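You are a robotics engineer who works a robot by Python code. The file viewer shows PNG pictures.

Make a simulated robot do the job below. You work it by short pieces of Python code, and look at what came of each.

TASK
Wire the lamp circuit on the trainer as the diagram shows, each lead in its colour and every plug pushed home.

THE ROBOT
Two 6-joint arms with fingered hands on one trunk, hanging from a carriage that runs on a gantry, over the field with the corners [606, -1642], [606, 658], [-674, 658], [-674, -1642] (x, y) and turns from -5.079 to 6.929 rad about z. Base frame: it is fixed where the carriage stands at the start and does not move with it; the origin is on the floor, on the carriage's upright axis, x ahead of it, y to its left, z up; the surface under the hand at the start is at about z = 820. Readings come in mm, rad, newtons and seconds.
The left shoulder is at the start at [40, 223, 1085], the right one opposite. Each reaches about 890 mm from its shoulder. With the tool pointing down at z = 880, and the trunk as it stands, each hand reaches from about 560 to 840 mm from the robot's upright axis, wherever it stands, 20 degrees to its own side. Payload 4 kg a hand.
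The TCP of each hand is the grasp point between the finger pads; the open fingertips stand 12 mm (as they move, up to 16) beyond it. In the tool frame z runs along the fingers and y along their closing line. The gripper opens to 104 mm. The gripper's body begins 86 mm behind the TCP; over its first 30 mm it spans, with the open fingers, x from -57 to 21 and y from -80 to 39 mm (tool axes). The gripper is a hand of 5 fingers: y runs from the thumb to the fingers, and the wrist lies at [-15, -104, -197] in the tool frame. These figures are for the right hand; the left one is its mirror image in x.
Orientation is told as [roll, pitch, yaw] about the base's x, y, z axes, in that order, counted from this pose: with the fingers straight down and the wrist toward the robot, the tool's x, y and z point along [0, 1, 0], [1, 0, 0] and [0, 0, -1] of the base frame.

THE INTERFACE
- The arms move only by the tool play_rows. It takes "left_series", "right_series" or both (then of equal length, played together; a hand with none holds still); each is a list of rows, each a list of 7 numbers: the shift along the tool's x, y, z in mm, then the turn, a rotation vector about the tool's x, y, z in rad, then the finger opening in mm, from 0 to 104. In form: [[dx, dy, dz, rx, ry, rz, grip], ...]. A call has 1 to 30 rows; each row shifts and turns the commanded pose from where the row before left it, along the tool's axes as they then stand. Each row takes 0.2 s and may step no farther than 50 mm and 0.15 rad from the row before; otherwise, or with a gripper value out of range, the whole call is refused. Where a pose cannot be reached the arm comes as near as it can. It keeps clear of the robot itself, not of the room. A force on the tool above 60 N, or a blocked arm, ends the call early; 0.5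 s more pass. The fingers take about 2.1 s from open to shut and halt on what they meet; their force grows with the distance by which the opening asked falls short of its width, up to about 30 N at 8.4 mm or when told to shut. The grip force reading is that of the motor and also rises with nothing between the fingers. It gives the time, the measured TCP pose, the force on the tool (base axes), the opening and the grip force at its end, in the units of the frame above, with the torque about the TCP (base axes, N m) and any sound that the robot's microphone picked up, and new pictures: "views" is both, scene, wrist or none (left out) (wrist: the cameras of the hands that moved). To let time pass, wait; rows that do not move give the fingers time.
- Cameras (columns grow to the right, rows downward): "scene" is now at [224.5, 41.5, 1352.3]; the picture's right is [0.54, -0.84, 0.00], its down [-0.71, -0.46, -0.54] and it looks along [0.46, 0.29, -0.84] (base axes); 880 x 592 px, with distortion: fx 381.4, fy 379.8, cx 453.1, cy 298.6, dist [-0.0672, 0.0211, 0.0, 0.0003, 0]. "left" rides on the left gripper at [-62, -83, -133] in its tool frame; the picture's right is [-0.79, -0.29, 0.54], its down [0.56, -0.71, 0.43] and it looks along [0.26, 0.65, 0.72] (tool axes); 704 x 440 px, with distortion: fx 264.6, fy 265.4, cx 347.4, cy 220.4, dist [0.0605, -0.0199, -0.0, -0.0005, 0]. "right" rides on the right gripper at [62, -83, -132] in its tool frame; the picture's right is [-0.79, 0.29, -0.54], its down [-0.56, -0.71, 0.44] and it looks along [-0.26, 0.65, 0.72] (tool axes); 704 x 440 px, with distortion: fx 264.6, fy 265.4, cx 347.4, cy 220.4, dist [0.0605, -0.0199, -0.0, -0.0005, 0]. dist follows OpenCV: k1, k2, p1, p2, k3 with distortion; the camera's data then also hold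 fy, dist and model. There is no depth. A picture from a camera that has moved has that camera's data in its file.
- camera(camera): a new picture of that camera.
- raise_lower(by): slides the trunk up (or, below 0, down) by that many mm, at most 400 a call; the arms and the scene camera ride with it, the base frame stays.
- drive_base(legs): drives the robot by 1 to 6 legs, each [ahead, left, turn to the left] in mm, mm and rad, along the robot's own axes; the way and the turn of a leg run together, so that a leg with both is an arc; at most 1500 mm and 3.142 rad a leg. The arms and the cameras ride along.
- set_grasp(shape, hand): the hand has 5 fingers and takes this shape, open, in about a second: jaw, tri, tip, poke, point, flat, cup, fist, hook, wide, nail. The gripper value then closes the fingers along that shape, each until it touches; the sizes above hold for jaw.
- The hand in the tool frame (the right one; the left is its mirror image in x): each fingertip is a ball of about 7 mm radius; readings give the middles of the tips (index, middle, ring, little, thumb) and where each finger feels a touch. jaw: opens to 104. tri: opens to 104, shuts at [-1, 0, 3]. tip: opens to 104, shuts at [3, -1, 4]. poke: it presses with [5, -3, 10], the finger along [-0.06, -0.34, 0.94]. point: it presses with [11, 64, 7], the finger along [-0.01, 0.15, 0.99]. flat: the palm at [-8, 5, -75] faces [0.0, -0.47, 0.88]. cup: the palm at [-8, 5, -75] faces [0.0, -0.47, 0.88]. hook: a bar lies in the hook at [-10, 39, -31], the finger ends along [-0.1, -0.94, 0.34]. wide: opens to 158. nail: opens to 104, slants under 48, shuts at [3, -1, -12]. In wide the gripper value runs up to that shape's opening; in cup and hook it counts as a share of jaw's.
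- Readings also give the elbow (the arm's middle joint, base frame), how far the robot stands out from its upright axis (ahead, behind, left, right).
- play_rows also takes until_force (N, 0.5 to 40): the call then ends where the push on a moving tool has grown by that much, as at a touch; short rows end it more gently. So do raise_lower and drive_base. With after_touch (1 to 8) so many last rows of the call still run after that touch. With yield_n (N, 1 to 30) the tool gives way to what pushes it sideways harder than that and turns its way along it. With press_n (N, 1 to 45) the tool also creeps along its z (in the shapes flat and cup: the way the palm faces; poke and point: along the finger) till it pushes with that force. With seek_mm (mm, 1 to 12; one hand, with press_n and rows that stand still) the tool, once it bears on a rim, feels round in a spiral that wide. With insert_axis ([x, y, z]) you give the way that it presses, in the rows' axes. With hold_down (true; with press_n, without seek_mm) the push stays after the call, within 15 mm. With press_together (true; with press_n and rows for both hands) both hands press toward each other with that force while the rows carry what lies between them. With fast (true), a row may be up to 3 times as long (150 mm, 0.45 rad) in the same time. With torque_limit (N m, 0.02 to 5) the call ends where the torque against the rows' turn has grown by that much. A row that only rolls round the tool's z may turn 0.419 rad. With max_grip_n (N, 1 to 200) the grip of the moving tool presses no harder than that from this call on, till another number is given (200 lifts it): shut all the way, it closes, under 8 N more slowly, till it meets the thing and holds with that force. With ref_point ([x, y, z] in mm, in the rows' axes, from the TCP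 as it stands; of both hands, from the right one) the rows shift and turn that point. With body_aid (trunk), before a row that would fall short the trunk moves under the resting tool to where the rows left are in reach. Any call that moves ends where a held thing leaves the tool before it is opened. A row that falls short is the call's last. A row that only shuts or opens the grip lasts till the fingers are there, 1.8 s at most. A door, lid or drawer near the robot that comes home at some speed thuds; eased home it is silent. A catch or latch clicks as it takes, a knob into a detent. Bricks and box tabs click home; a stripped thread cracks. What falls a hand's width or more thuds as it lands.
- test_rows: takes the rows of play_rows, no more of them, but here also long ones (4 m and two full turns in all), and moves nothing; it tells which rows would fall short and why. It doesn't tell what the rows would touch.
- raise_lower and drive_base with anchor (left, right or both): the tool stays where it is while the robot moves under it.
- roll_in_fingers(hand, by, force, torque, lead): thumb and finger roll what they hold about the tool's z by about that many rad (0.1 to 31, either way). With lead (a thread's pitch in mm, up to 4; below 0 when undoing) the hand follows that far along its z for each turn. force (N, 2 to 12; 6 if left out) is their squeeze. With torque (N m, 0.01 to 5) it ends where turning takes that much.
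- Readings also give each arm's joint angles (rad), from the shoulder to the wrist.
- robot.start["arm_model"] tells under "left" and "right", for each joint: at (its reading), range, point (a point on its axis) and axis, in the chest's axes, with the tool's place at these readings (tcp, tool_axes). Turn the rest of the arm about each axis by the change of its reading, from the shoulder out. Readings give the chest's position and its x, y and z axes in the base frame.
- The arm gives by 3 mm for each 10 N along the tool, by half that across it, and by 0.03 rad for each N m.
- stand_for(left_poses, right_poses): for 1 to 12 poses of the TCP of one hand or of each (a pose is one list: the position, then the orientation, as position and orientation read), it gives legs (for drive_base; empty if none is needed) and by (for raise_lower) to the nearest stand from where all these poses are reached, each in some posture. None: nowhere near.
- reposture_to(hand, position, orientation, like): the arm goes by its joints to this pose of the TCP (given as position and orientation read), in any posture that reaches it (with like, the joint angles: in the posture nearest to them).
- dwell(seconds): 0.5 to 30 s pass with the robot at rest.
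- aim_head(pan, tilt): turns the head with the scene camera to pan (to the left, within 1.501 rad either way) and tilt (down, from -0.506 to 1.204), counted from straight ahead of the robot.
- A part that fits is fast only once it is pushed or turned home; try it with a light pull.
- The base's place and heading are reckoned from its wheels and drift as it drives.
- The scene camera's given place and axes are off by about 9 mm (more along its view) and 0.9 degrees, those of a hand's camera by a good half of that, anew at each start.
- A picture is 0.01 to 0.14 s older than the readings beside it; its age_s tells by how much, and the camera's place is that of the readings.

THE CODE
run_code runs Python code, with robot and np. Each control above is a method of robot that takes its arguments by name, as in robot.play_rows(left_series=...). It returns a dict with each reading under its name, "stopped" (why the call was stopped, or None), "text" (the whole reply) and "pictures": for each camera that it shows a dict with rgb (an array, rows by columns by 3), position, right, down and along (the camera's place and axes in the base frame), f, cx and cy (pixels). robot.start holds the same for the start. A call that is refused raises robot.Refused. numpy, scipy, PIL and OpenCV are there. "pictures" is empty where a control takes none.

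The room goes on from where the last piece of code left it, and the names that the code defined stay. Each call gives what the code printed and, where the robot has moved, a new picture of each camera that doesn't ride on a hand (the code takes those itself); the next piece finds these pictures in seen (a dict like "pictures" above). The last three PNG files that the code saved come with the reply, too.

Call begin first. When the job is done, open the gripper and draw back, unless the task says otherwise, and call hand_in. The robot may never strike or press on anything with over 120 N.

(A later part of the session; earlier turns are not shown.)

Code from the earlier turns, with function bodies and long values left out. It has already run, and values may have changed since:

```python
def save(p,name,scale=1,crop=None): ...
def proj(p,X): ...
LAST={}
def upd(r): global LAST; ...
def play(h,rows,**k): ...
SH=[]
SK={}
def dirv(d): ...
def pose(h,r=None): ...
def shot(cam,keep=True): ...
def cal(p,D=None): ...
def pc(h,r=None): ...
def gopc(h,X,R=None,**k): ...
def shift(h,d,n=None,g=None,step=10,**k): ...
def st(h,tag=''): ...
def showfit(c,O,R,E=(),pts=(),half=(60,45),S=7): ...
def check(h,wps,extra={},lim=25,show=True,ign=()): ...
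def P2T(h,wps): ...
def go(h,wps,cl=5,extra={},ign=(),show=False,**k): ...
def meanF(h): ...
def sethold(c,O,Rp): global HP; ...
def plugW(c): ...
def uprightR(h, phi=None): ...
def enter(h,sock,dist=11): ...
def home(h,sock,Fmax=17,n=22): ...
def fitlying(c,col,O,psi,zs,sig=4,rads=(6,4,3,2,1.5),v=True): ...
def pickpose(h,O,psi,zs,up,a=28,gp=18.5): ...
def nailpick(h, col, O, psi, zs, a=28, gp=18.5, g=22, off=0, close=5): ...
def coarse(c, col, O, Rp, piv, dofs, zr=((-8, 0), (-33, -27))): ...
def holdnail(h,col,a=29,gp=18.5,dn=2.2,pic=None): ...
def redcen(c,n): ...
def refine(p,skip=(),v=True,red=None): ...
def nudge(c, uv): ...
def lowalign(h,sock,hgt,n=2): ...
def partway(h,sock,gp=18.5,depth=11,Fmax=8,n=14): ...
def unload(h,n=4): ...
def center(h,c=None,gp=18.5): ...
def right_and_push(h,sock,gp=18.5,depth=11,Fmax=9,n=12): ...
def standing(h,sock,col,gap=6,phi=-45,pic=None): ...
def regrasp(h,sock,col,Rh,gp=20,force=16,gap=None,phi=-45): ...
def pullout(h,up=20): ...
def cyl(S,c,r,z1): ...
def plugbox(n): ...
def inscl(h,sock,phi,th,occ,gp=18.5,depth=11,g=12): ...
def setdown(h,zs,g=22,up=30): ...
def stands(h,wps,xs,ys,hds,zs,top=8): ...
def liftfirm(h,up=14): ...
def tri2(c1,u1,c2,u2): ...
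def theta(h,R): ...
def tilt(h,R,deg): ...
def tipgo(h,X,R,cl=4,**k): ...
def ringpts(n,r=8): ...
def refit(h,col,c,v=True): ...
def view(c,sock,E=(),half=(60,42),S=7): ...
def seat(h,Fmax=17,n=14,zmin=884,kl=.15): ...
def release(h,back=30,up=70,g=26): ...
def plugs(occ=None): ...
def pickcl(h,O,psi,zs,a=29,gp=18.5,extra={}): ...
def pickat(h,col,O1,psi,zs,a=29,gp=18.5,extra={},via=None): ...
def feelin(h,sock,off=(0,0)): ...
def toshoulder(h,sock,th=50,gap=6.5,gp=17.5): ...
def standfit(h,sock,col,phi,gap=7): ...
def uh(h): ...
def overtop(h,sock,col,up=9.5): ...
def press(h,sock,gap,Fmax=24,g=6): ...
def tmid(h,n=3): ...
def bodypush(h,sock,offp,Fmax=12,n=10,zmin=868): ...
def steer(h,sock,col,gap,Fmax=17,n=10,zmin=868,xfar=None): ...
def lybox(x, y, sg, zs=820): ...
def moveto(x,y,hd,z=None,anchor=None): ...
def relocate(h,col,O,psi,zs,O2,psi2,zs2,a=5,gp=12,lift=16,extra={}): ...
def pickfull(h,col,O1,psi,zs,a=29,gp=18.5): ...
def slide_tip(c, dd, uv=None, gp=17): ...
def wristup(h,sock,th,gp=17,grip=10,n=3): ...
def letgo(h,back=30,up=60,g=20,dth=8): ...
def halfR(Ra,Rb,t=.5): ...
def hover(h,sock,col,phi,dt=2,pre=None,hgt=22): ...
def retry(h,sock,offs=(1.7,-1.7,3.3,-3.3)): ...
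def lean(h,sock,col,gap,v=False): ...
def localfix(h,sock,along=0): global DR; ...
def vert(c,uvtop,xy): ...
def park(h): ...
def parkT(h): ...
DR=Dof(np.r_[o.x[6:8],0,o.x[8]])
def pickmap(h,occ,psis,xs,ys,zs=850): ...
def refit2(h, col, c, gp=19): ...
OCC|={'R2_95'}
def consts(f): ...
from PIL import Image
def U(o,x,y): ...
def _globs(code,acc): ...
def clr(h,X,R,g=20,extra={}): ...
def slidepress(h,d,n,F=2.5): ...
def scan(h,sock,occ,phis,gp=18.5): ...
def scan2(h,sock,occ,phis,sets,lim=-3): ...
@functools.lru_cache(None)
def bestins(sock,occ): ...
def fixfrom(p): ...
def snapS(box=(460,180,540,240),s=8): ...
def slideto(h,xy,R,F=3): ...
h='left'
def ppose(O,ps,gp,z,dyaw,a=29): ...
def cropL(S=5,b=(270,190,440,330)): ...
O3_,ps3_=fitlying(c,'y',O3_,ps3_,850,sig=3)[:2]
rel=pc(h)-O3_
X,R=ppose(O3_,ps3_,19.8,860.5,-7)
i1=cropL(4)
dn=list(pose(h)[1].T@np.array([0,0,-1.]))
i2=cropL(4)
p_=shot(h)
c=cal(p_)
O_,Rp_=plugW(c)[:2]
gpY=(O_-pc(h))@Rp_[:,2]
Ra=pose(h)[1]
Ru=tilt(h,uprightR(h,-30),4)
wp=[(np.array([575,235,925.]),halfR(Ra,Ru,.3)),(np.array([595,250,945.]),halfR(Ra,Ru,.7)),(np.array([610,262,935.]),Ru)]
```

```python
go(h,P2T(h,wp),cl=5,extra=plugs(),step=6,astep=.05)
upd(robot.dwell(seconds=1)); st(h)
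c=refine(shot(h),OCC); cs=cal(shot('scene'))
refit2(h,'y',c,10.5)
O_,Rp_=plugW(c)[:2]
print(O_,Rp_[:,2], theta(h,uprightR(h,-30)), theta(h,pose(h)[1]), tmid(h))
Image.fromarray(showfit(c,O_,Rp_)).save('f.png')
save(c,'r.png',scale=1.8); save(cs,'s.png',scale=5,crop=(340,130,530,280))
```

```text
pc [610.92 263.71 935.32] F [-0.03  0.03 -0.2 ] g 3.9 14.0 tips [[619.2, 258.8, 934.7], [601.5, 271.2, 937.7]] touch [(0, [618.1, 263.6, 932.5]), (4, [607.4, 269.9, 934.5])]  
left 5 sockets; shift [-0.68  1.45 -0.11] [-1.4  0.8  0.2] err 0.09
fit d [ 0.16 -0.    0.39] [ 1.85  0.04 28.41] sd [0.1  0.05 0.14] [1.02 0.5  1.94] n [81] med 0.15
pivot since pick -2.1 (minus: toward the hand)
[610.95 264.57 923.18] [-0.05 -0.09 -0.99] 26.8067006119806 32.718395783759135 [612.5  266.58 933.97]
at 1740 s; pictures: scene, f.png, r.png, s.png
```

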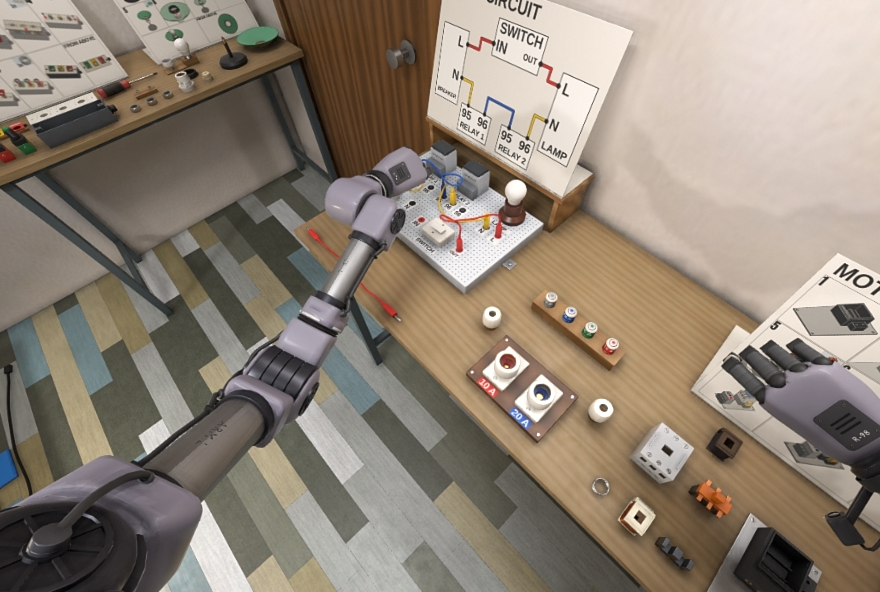

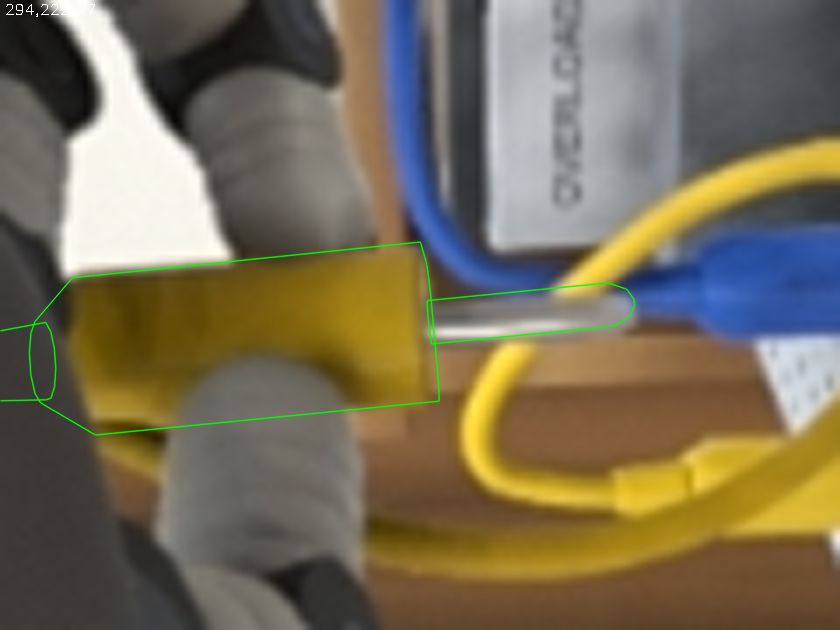

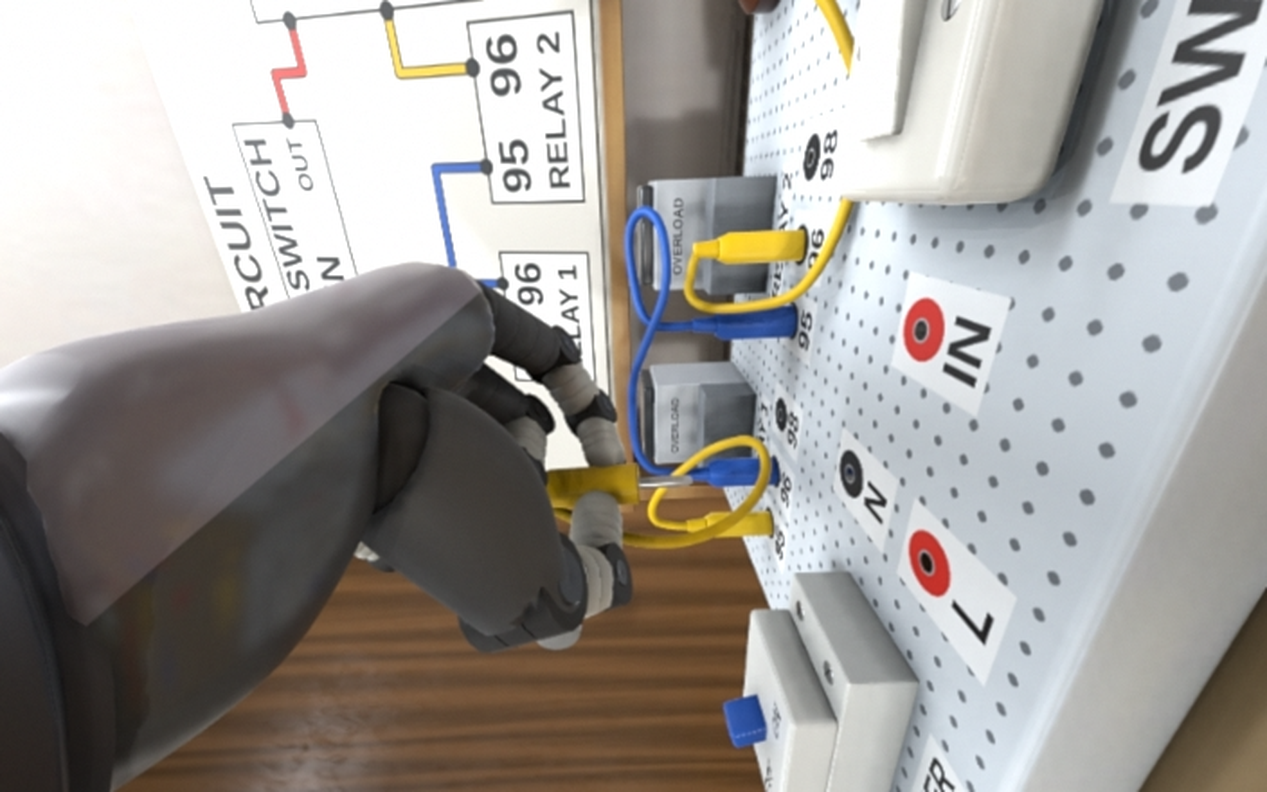

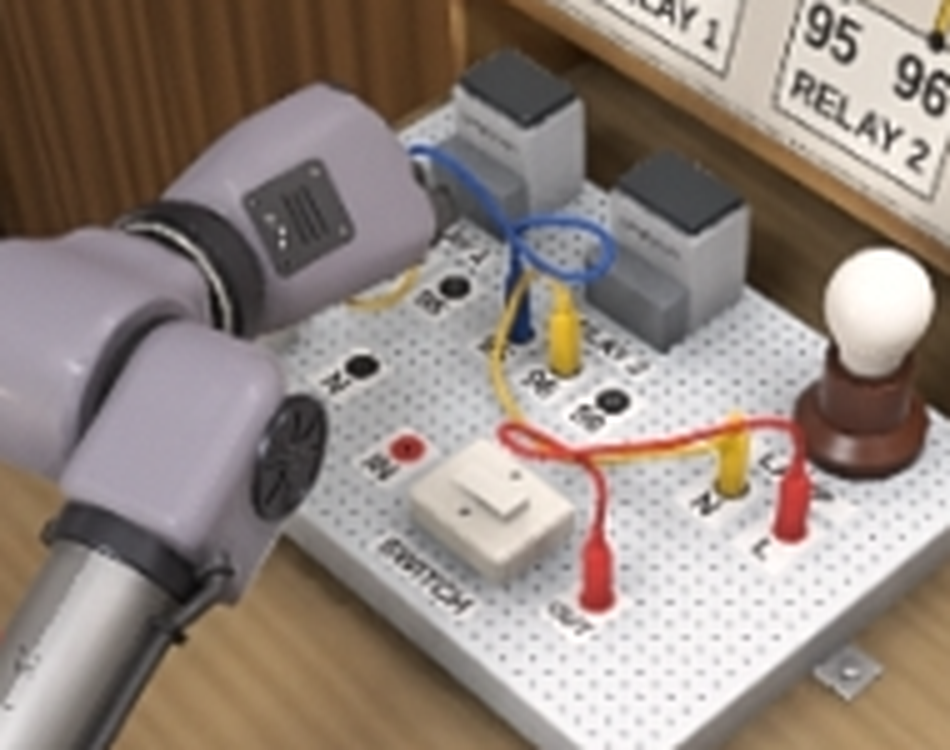

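```python
r_=hover(h,'N','y',-30,dt=3,pre=None,hgt=20)
c=refine(shot(h),OCC)
refit2(h,'y',c,10.5)
O_,Rp_=plugW(c)[:2]
tip=O_+18*Rp_[:,2]
print(O_,Rp_[:,2],tip-SK['N'], theta(h,uprightR(h,-30)),proj(c,tip))
O0_,Rp0_=plugW(cal(SH[-1]))[:2]; tm=tmid(h); print('touchmid - axis',tm-(O0_+Rp0_[:,2]*((tm-O0_)@Rp0_[:,2])))
Image.fromarray(showfit(c,O_,Rp_)).save('f.png')
```

```text
ok  m0.77 e0.000 sv0.24 [ 0.5  0.4  1.2  0.3 -0.4 -1. ] {'bluearch': 18}
left 3 sockets; shift [-0.47  0.48  0.03] [-0.1  0.3 -1. ] err 0.09
tip-socket [-1.2  -0.48 20.46] axis [-0.03 -0.05 -1.  ] theta 30.0 tip px [[384.08 264.68]] face px [[354.88 267.52]]
left 3 sockets; shift [-0.47  0.48  0.03] [-0.1  0.3 -0.9] err 0.09
fit d [ 0.11 -0.   -0.62] [ 3.73 -0.22 11.94] sd [0.1  0.05 0.21] [1.93 0.69 2.18] n [76] med 0.12
pivot since pick -2.4 (minus: toward the hand)
[612.52 266.28 889.15] [-0.03 -0.05 -1.  ] [-1.06 -0.64 20.89] 26.543165196714174 [[383.34 264.38]]
touchmid - axis [-0.83  0.22  0.01]
at 1744 s; pictures: scene, a.png, b.png, f.png
```

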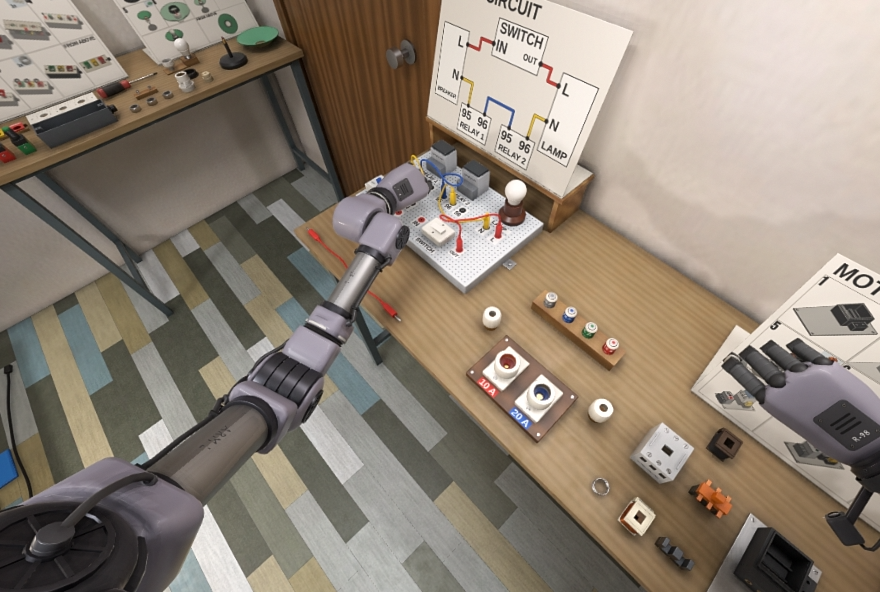

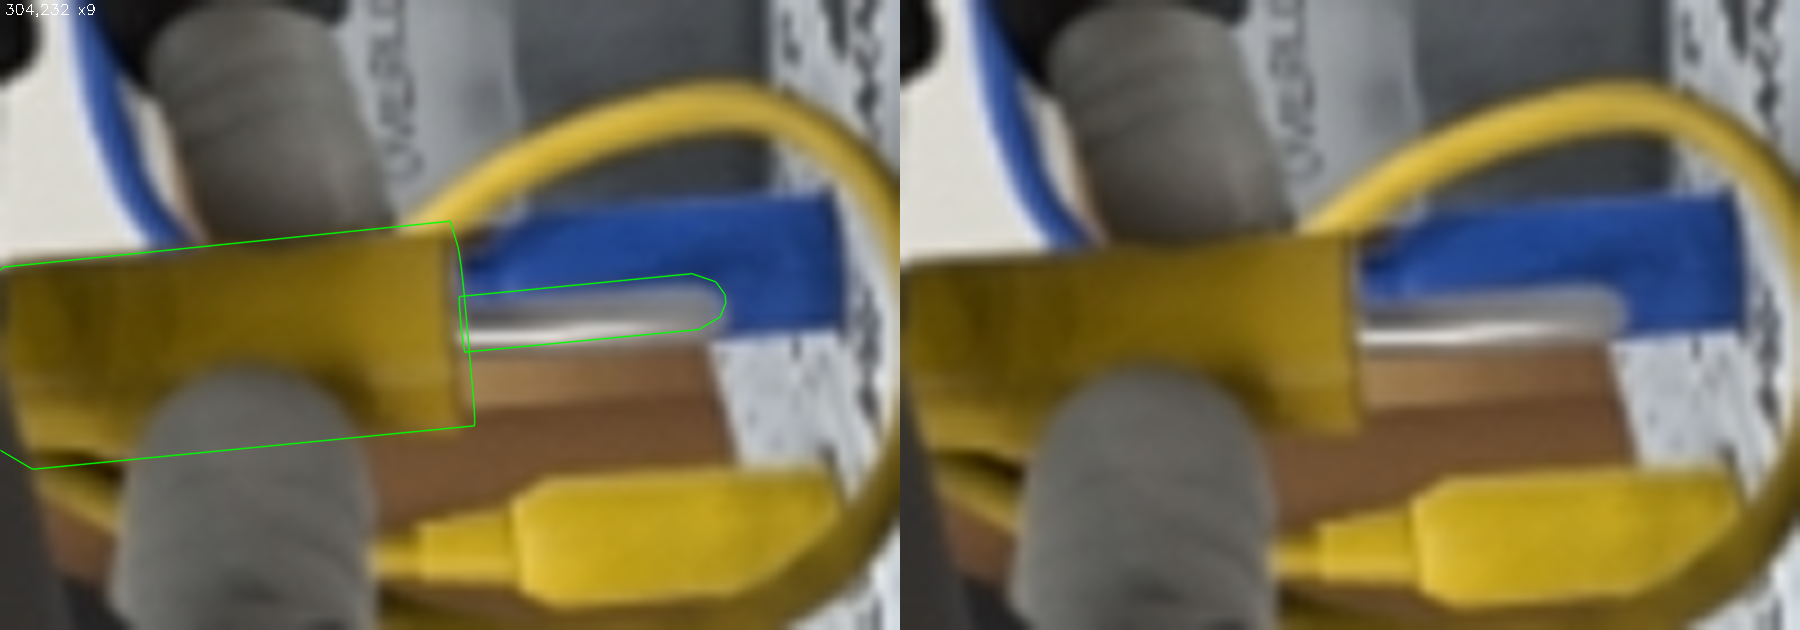

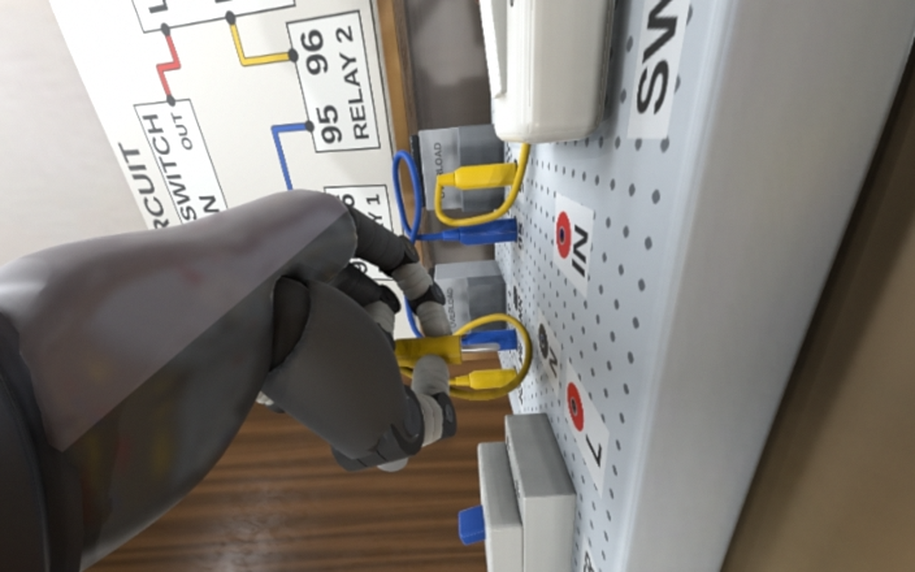

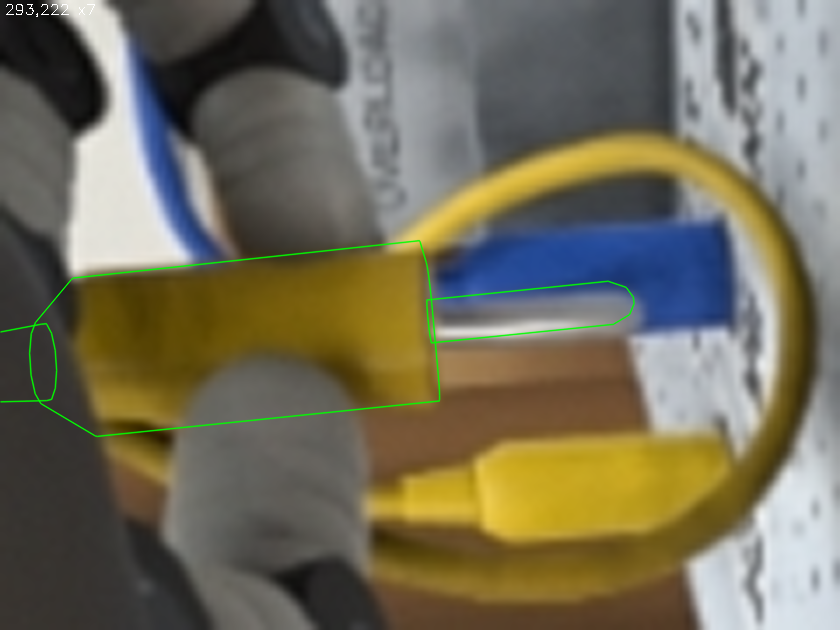

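```python
slide_tip(c,0,uv=np.array([384.0,266.2]),gp=10.5)
O_,Rp_=plugW(c)[:2]; print(proj(c,O_+18*Rp_[:,2]),Rp_[:,2])
dz=feelin(h,'N'); print(dz)
```

```text
[[384.33 266.18]] [-0.05 -0.02 -1.  ]
tip-socket [-1.76  0.34 20.55]
tip-socket [ 1.07  0.19 12.31]
tip-socket [ 1.07  0.18 12.31]
tip-socket [-0.02 -1.35  6.32]
tip-socket [-0.08 -0.78  3.96]
tip-socket [ 0.46 -0.08  4.26]
 pc [615.08 264.97 879.22] F [ 0.2 -0.3 -0.7] g 3.9 14.7 tips [[623.3, 260.1, 878.5], [605.6, 272.3, 881.8]] touch [(0, [621.5, 264.9, 878.1]), (4, [611.6, 270.9, 879.1])] stopped in row 9 (left hand): the force on the tool changed by as much as was asked; the commanded pose now lies on the row's line, as far along as the tool got 
after: tip-socket [ 0.1   0.48 -0.15]
-0.15031153142422227
at 1751 s; pictures: scene, a.png
```

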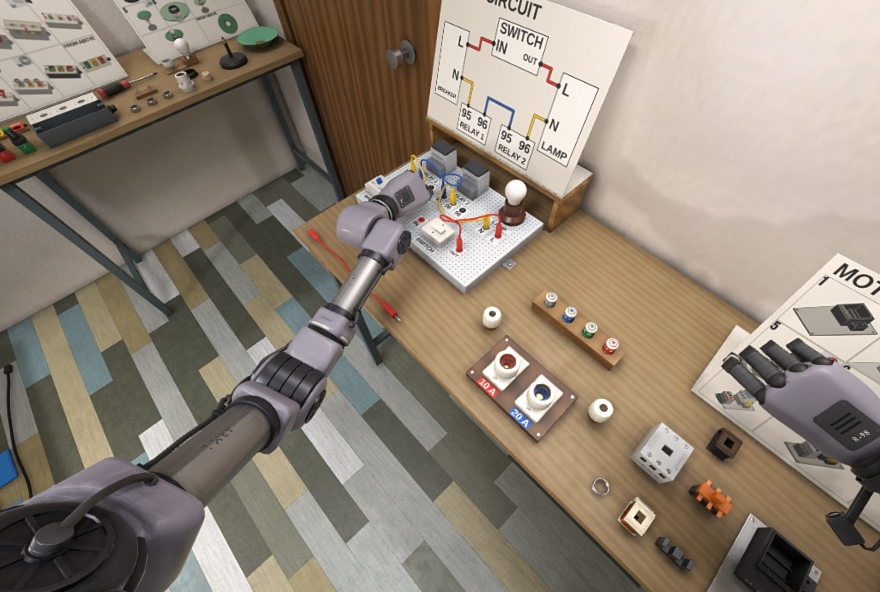

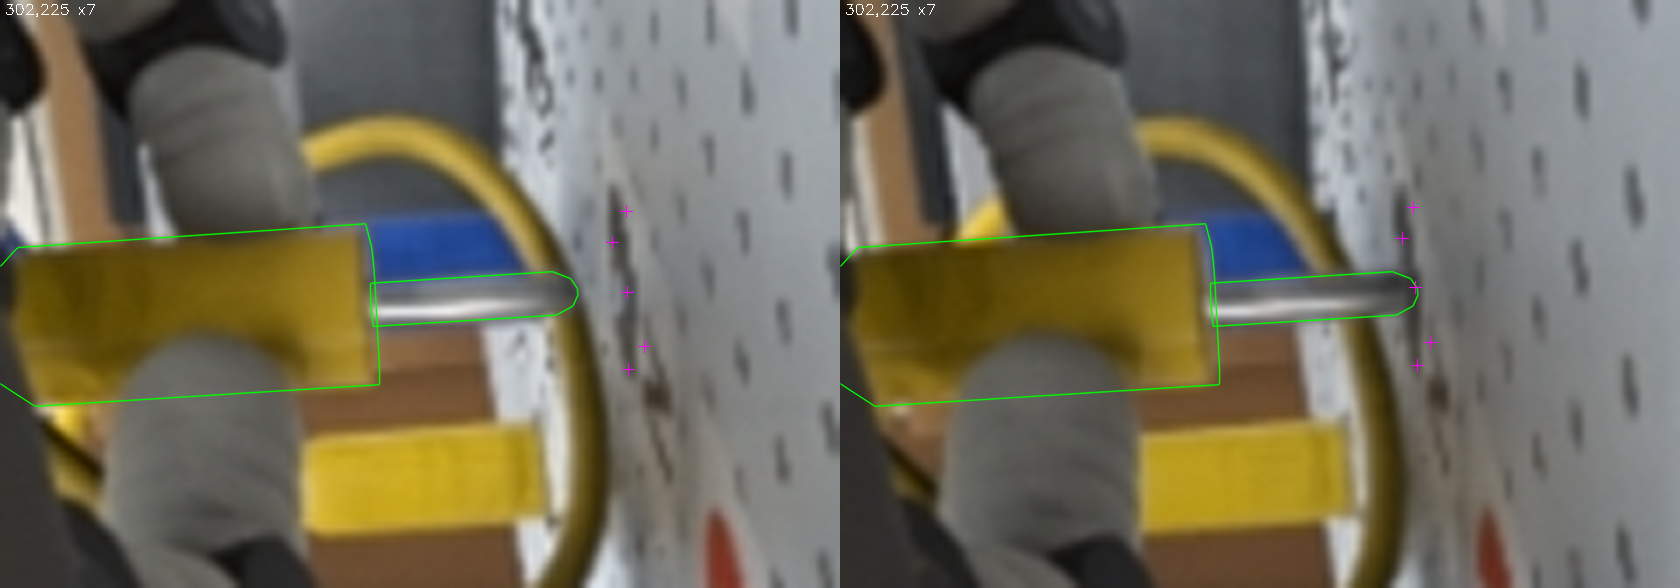

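```python
def retry2(h,sock,lat,offs):
    cp=cal(SH[-1])['position']; v=(SK[sock]-cp)[:2]; v/=np.linalg.norm(v)
    n=np.array([v[1],-v[0]]); n*=np.sign(n@uh(h)[:2])
    for o in offs:
        shift(h,[0,0,4],step=2); upd(robot.dwell(seconds=.5))
        print('--- lat',lat,'along',o)
        dz=feelin(h,sock,off=tuple(lat*n+o*v))
        if dz<-2.5: return o
out=retry2(h,'N',1.7,(0,)); print(out)
```

```text
--- lat 1.7 along 0
tip-socket [1.38 0.41 2.71]
tip-socket [ 0.36 -0.57  5.54]
tip-socket [ 1.39 -1.83  3.97]
 pc [612.08 263.36 874.92] F [ 0.  -0.5  2. ] g 3.9 13.9 tips [[620.3, 258.5, 874.2], [602.6, 270.7, 877.5]] touch [(0, [618.2, 262.7, 873.9]), (4, [608.6, 269.1, 874.1])] stopped in row 14 (left hand): the force on the tool changed by as much as was asked; the commanded pose now lies on the row's line, as far along as the tool got 
after: tip-socket [ 1.21 -0.35 -4.99]
0
at 1758 s; pictures: scene, a.png
```

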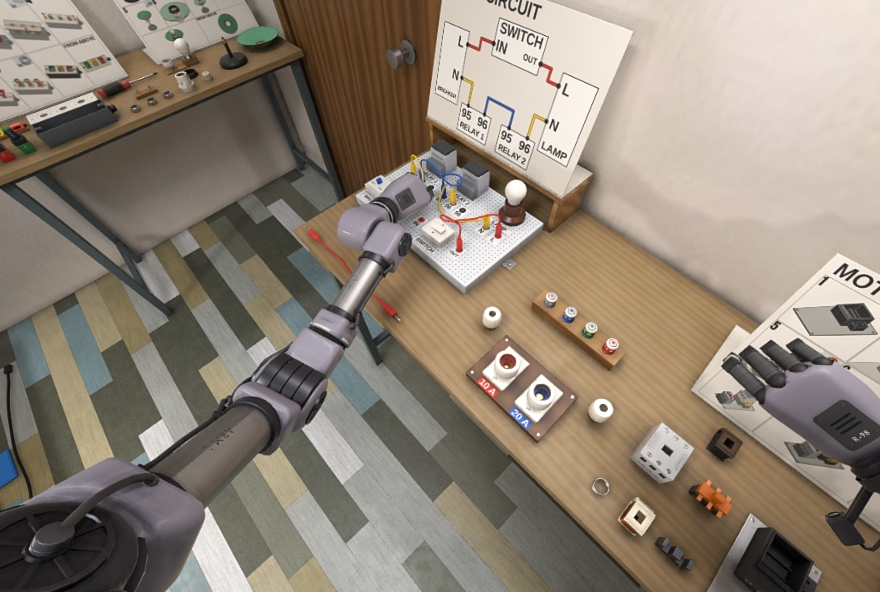

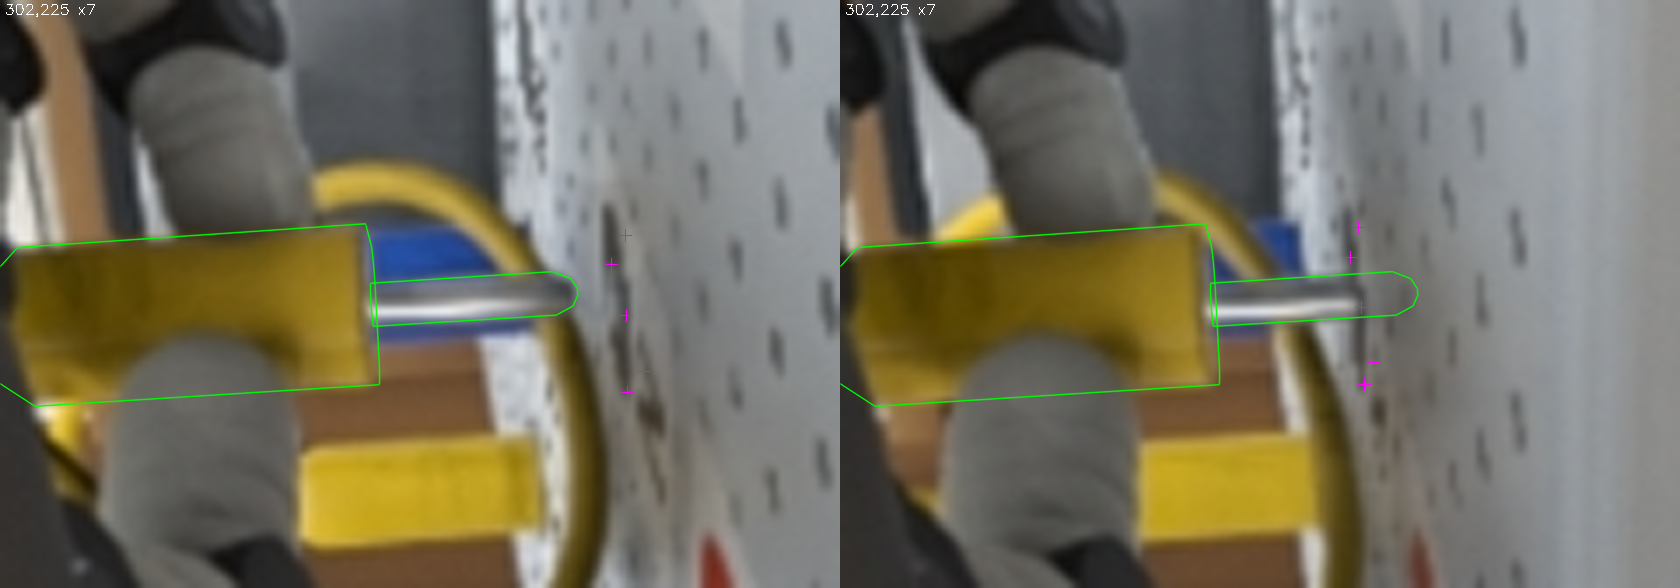

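```python
DR[1]=DR[1]-np.array([1.3,-0.6,0])
wristup(h,'N',36,10.5,grip=14)
e,gap,inf=lean(h,'N','y',12)
print(e,gap); st(h); i1=cropL(5,(290,200,440,330))
out=steer(h,'N','y',gap,Fmax=5,n=7,zmin=865.5)
st(h); i2=cropL(5,(290,200,440,330))
Image.fromarray(np.hstack([i1,i2])).save('m.png')
```

```text
[ 2.   0.7 22.3] th 32 [-0.9 -0.6  2.4] 4.1 
   [ 0.5 -0.5 22.3] th 34 [ 1.2 -0.2  3.2] 4.0 
   [ 0.1  0.2 21.8] th 36 [ 1.  -0.5  4.6] 4.0 
1.7310350217133201 12.362831896612079
 pc [611.91 263.05 871.56] F [ 1.43 -0.66  4.12] g 3.9 30.2 tips [[620.1, 258.1, 870.6], [603.4, 270.2, 875.5]] touch [(0, [619.4, 262.5, 869.2]), (4, [609.6, 269.5, 871.7])]  
  lean 2.1 gap 12.3 -> [-1.3 -2.8 21.4] Fu 2.6 Ffar -0.1 Fz 4.2 3.6 30.1 
  lean 1.4 gap 12.5 -> [-1.1 -2.4 22. ] Fu 4.8 Ffar 1.2 Fz 5.7 3.7 30.3 
  lean 1.3 gap 11.2 -> [-2.4 -1.  19.9] Fu 5.5 Ffar 0.2 Fz 3.0 3.7 30.1 
end lean -1.3 gap 9.2
 pc [610.69 264.97 870.18] F [ 4.89 -2.63  3.05] g 3.7 30.1 tips [[620.5, 260.2, 869.0], [602.5, 271.4, 873.9]] touch [(0, [617.9, 264.8, 867.9]), (4, [607.7, 270.6, 870.3])]
at 1767 s; pictures: scene, m.png
```

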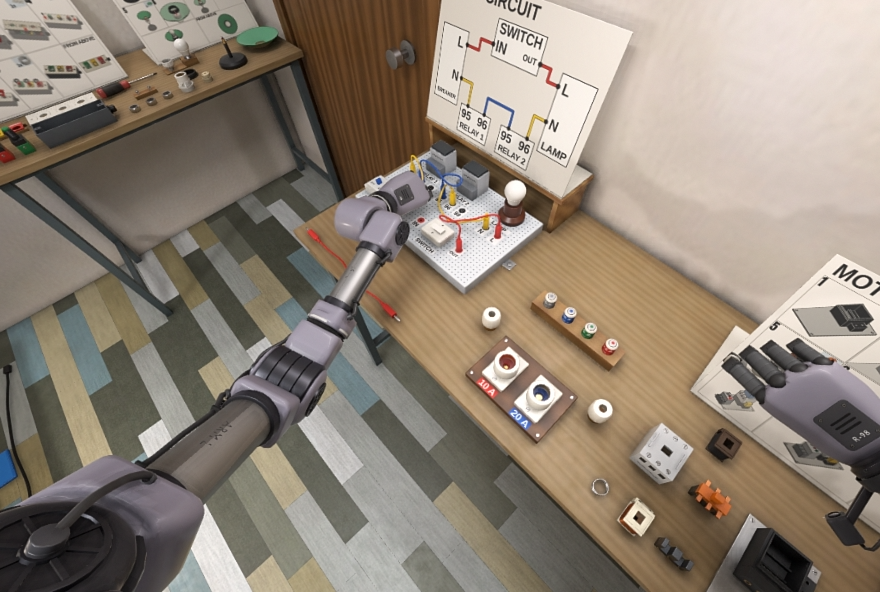

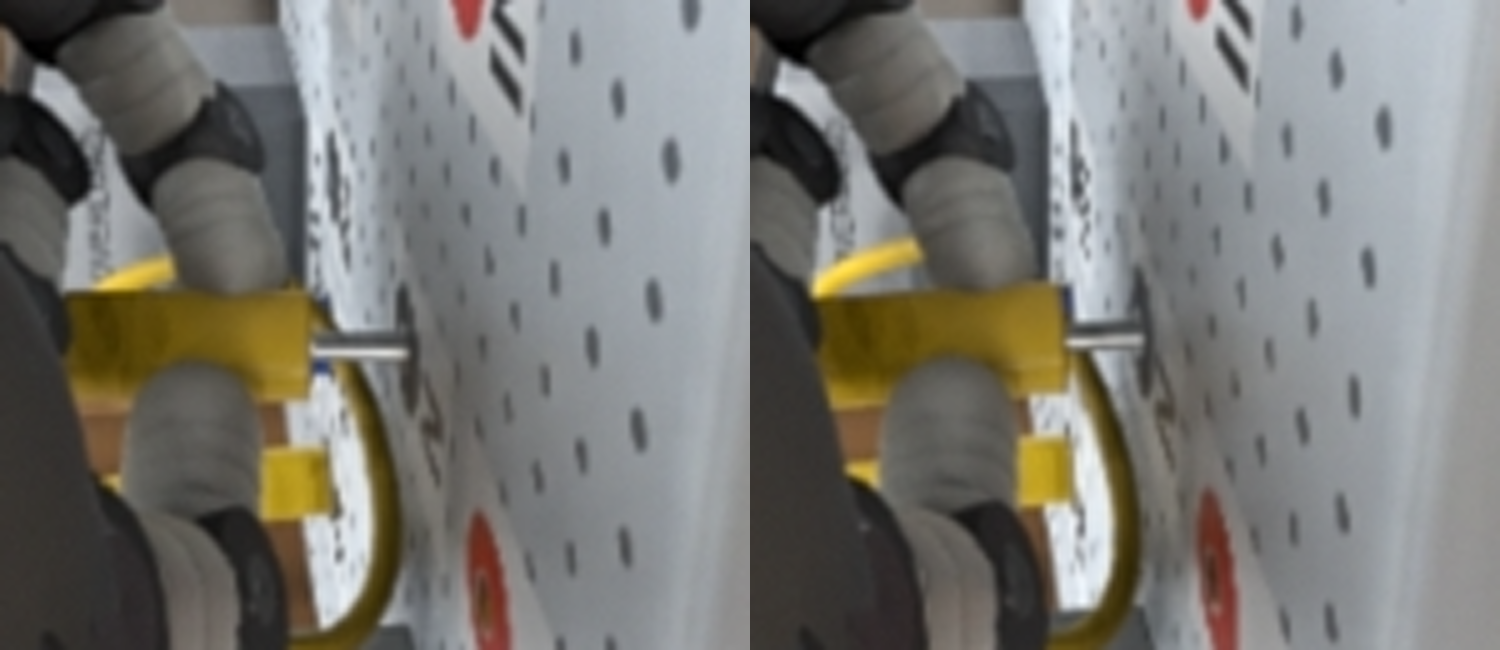

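```python
out=steer(h,'N','y',9.2,Fmax=8,n=5,zmin=865)
st(h); i2=cropL(5,(290,200,440,330))
Image.fromarray(i2).save('m.png'); print(LAST['left_touch'], clr(h,pc(h),pose(h)[1],8))
```

```text
lean -1.3 gap 9.2 -> [-1.7 -1.3 19.6] Fu 4.7 Ffar 0.4 Fz 3.4 3.7 29.9 
  lean -0.7 gap 8.7 -> [-1.2 -1.2 17.3] Fu 3.2 Ffar -2.1 Fz 5.3 3.5 30.2 
  lean 0.0 gap 9.1 -> [-1.2 -1.3 17. ] Fu 3.2 Ffar -1.6 Fz 6.9 3.5 30.4 
  lean 0.3 gap 8.3 -> [-1.2 -1.4 17. ] Fu 2.9 Ffar -1.6 Fz 7.7 3.6 30.2 
  lean 0.4 gap 8.2 -> [-1.5 -2.7 17.2] Fu 3.0 Ffar -0.7 Fz 7.8 3.6 30.0 
end lean 0.2 gap 8.1
 pc [611.56 263.27 867.54] F [ 2.23 -2.07  7.75] g 3.6 30.0 tips [[621.4, 258.5, 866.4], [602.8, 270.3, 871.7]] touch [(0, [618.7, 263.3, 865.4]), (4, [608.9, 269.3, 868.2])]  
[[-4.8, 4.6, -8.0], None, None, None, [0.1, -6.0, -9.9]] {'board': 9, 'brk': 18, 'bluearch': 18, 'pR2_95': 23}
at 1773 s; pictures: scene, m.png
```

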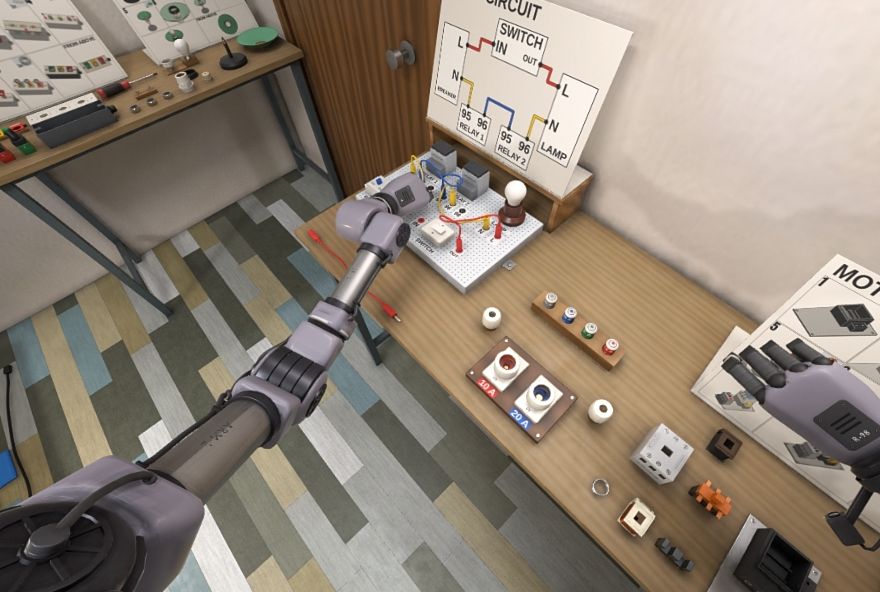

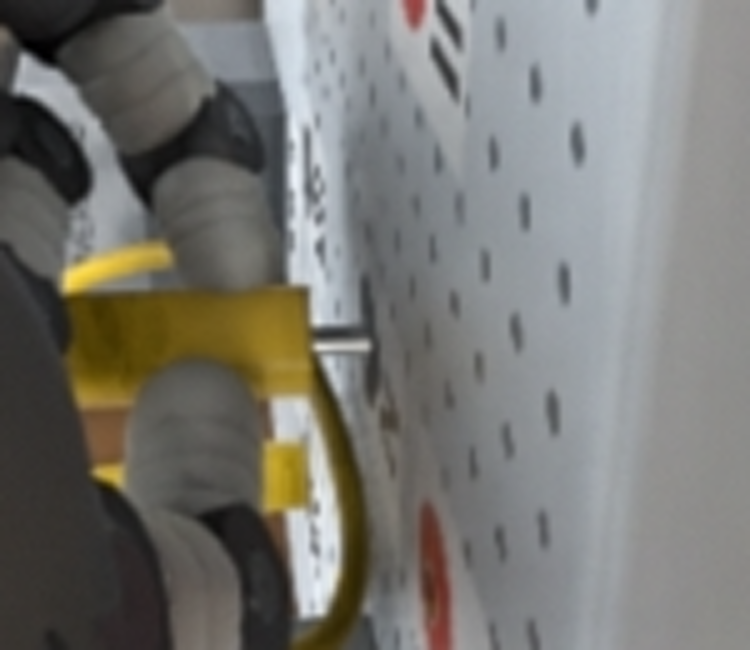

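```python
F=meanF(h); shift(h,np.clip(F*np.array([.2,.2,.25]),-2,2),n=2); print(meanF(h))
for n_ in (15,6): play(h,[[0,0,0,0,0,0,0]]*2,max_grip_n=n_)
play(h,[[0,0,0,0,0,0,17]]*2); st(h,'open'); i1=cropL(5,(290,200,440,330))
gopc(h,np.array([612,264.2,877.8]),pose(h)[1],step=1.5,until_force=3); upd(robot.dwell(seconds=.5)); st(h); i2=cropL(5,(290,200,440,330))
Image.fromarray(np.hstack([i1,i2])).save('m.png')
print(lean(h,'N','y',7.5)[:2])
```

```text
[3.18 0.23 4.12]
open pc [610.59 261.87 867.49] F [ 0.03 -0.34  0.9 ] g 18.1 0.1 tips [[625.0, 253.7, 868.2], [596.4, 269.5, 867.3]] touch [(1, [615.2, 260.0, 886.6])]  
 pc [610.08 266.26 874.15] F [-0.19 -1.13  0.82] g 17.2 0.2 tips [[624.5, 258.1, 874.9], [596.8, 272.9, 873.2]] touch [(1, [609.7, 264.7, 890.0])]  
(np.float64(-0.6349967727121473), np.float64(7.140566152108249))
at 1780 s; pictures: scene, m.png
```

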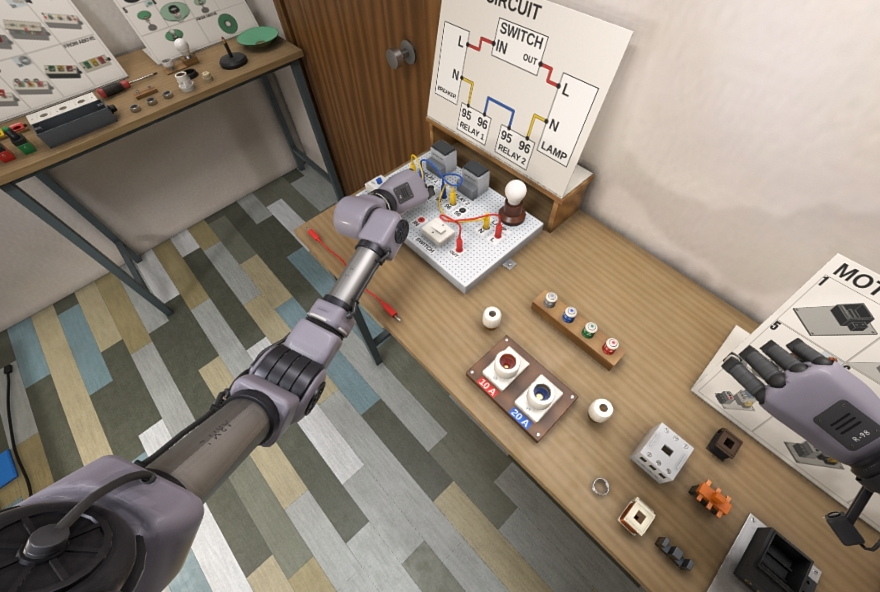

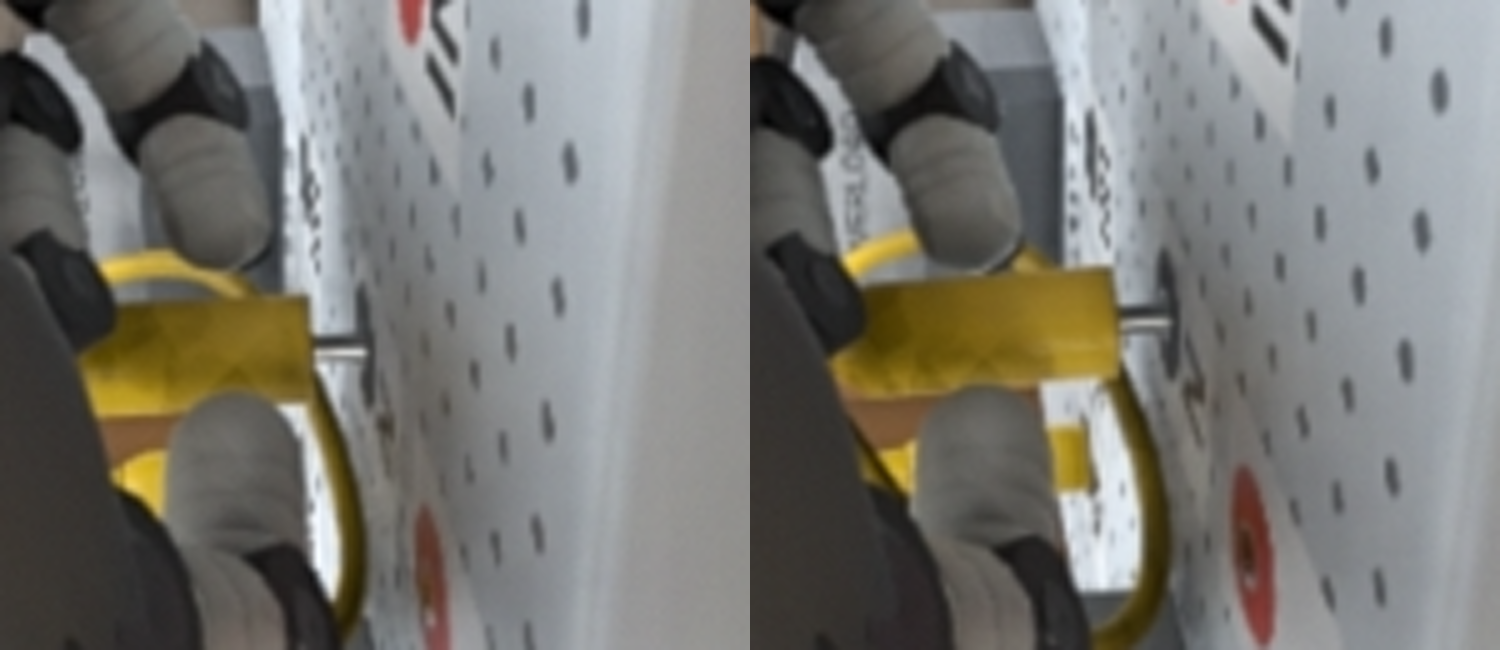

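```python
shift(h,[1.8,-1.8,3.5],step=1.2); upd(robot.dwell(seconds=.5)); st(h); i1=cropL(5,(290,200,440,330))
play(h,[[0,0,0,0,0,0,0]]*3,max_grip_n=5); st(h,'closed')
for n_ in (10,14): play(h,[[0,0,0,0,0,0,0]]*2,max_grip_n=n_)
print(meanF(h)); st(h); i2=cropL(5,(290,200,440,330))
Image.fromarray(np.hstack([i1,i2])).save('m.png')
print(lean(h,'N','y',7.2)[:2], tmid(h)-SK['N'])
```

```text
pc [611.49 263.76 877.78] F [-0.18 -0.45 -0.19] g 17.2 0.1 tips [[625.9, 255.6, 878.5], [598.2, 270.4, 876.8]] touch None  
closed pc [611.2  263.56 877.68] F [-0.62 -0.19 -0.02] g 8.8 3.2 tips [[620.9, 257.3, 877.0], [600.5, 269.9, 877.7]] touch [(0, [616.1, 260.6, 877.3]), (4, [604.2, 267.5, 877.8])]  
[-0.61 -0.16 -0.2 ]
 pc [611.1  263.56 877.88] F [-0.61 -0.16 -0.2 ] g 6.8 6.4 tips [[620.8, 257.3, 877.2], [600.3, 269.3, 878.0]] touch [(0, [616.5, 261.4, 877.0]), (4, [605.9, 267.2, 878.4])]  
(np.float64(1.321737114249883), np.float64(6.922169101013878)) [-1.84 -1.93 27.67]
at 1787 s; pictures: scene, m.png
```

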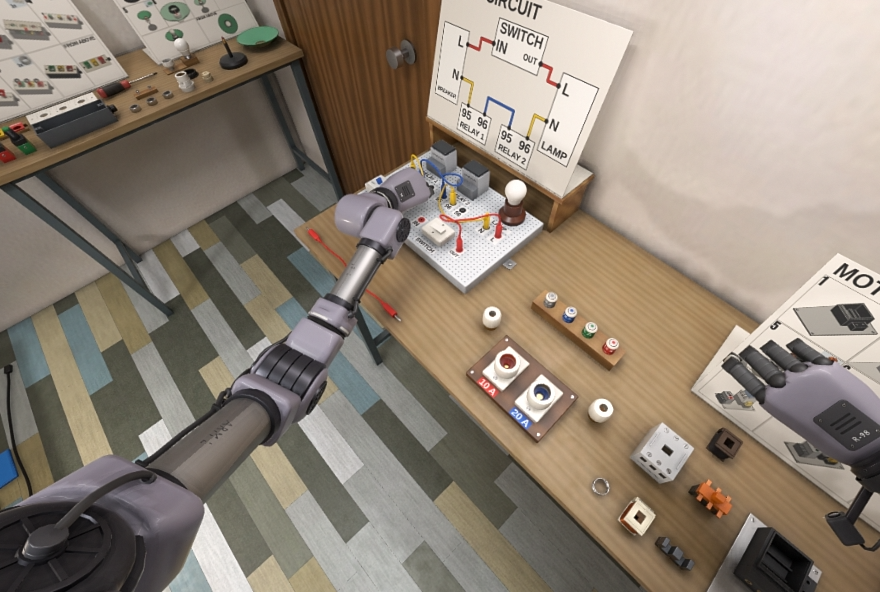

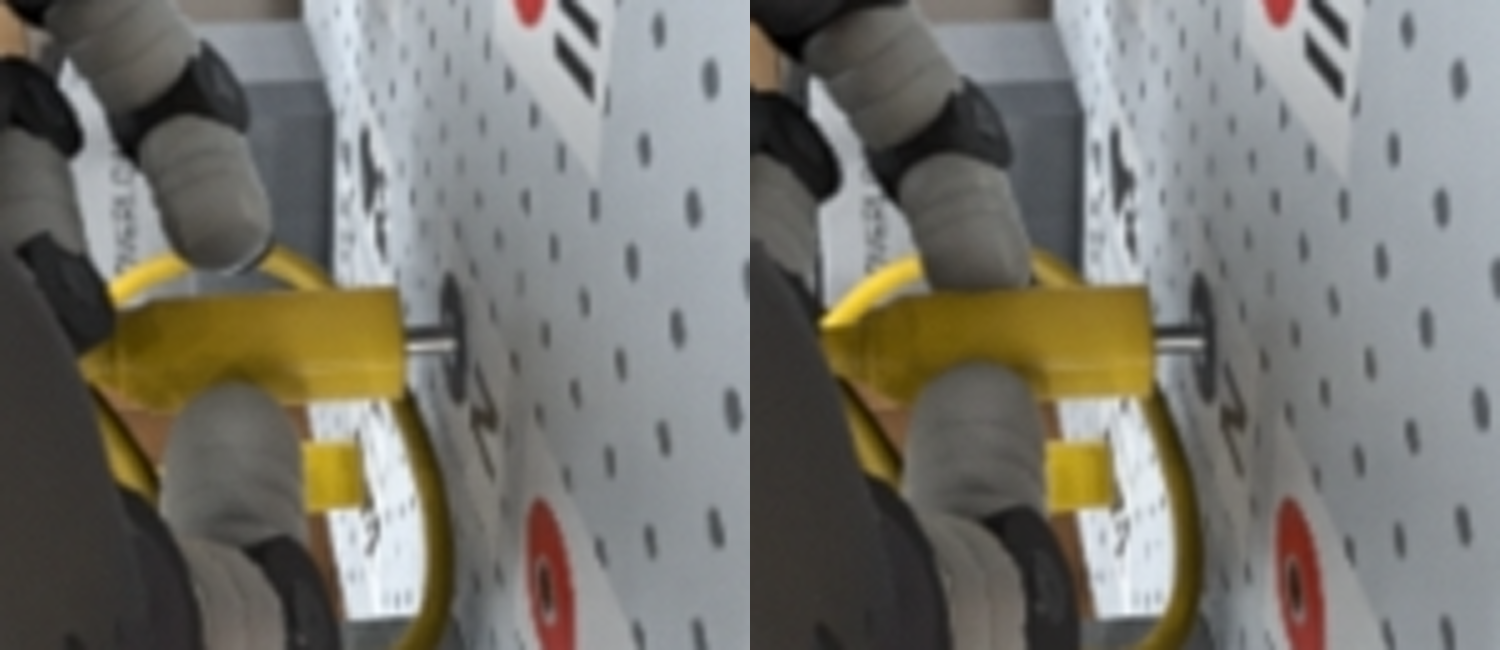

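```python
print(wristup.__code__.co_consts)
shift(h,[0.4,0.7,0],n=1)
for n_ in (20,30,200): play(h,[[0,0,0,0,0,0,0]]*2,max_grip_n=n_); st(h,str(n_))
assert LAST['left_grip_width']>2
out=steer(h,'N','y',7,Fmax=16,n=16,zmin=861)
st(h); Image.fromarray(cropL(5,(290,200,440,330))).save('m.png')
```

```text
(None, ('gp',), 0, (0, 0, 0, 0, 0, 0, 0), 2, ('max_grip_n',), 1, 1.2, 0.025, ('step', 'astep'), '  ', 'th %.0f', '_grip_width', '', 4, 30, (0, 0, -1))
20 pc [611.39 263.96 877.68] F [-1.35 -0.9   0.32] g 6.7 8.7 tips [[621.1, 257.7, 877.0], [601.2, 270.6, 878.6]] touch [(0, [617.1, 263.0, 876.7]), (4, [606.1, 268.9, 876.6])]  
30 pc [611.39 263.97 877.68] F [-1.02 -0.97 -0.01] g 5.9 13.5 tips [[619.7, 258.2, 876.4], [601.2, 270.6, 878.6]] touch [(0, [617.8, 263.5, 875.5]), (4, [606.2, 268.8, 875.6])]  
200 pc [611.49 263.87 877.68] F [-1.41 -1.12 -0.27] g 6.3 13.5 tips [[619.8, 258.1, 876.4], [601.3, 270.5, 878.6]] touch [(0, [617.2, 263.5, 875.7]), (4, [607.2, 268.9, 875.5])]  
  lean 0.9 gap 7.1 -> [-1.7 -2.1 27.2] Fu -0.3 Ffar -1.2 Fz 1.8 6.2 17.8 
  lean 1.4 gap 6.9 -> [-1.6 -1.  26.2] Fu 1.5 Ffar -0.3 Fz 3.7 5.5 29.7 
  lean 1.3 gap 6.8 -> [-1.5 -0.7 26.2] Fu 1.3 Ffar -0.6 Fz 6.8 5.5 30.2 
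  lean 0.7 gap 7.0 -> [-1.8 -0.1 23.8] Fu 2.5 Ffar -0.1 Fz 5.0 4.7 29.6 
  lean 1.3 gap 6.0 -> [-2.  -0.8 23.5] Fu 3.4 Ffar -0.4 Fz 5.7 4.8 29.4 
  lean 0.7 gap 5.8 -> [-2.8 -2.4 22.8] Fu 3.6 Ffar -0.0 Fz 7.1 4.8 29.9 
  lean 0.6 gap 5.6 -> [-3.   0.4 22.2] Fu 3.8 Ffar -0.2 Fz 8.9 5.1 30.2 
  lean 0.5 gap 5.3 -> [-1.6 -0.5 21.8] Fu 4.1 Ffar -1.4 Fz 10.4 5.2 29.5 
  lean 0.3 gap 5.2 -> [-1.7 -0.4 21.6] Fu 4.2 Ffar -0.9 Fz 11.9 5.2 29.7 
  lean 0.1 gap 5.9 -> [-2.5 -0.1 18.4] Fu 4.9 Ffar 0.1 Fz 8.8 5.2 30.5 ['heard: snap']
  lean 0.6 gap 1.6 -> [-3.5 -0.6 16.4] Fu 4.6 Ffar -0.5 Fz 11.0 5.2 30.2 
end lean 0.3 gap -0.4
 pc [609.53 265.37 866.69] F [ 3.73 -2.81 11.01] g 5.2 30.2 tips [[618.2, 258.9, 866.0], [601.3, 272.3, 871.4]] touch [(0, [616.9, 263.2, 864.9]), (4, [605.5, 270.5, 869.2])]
at 1802 s; pictures: scene, m.png
```

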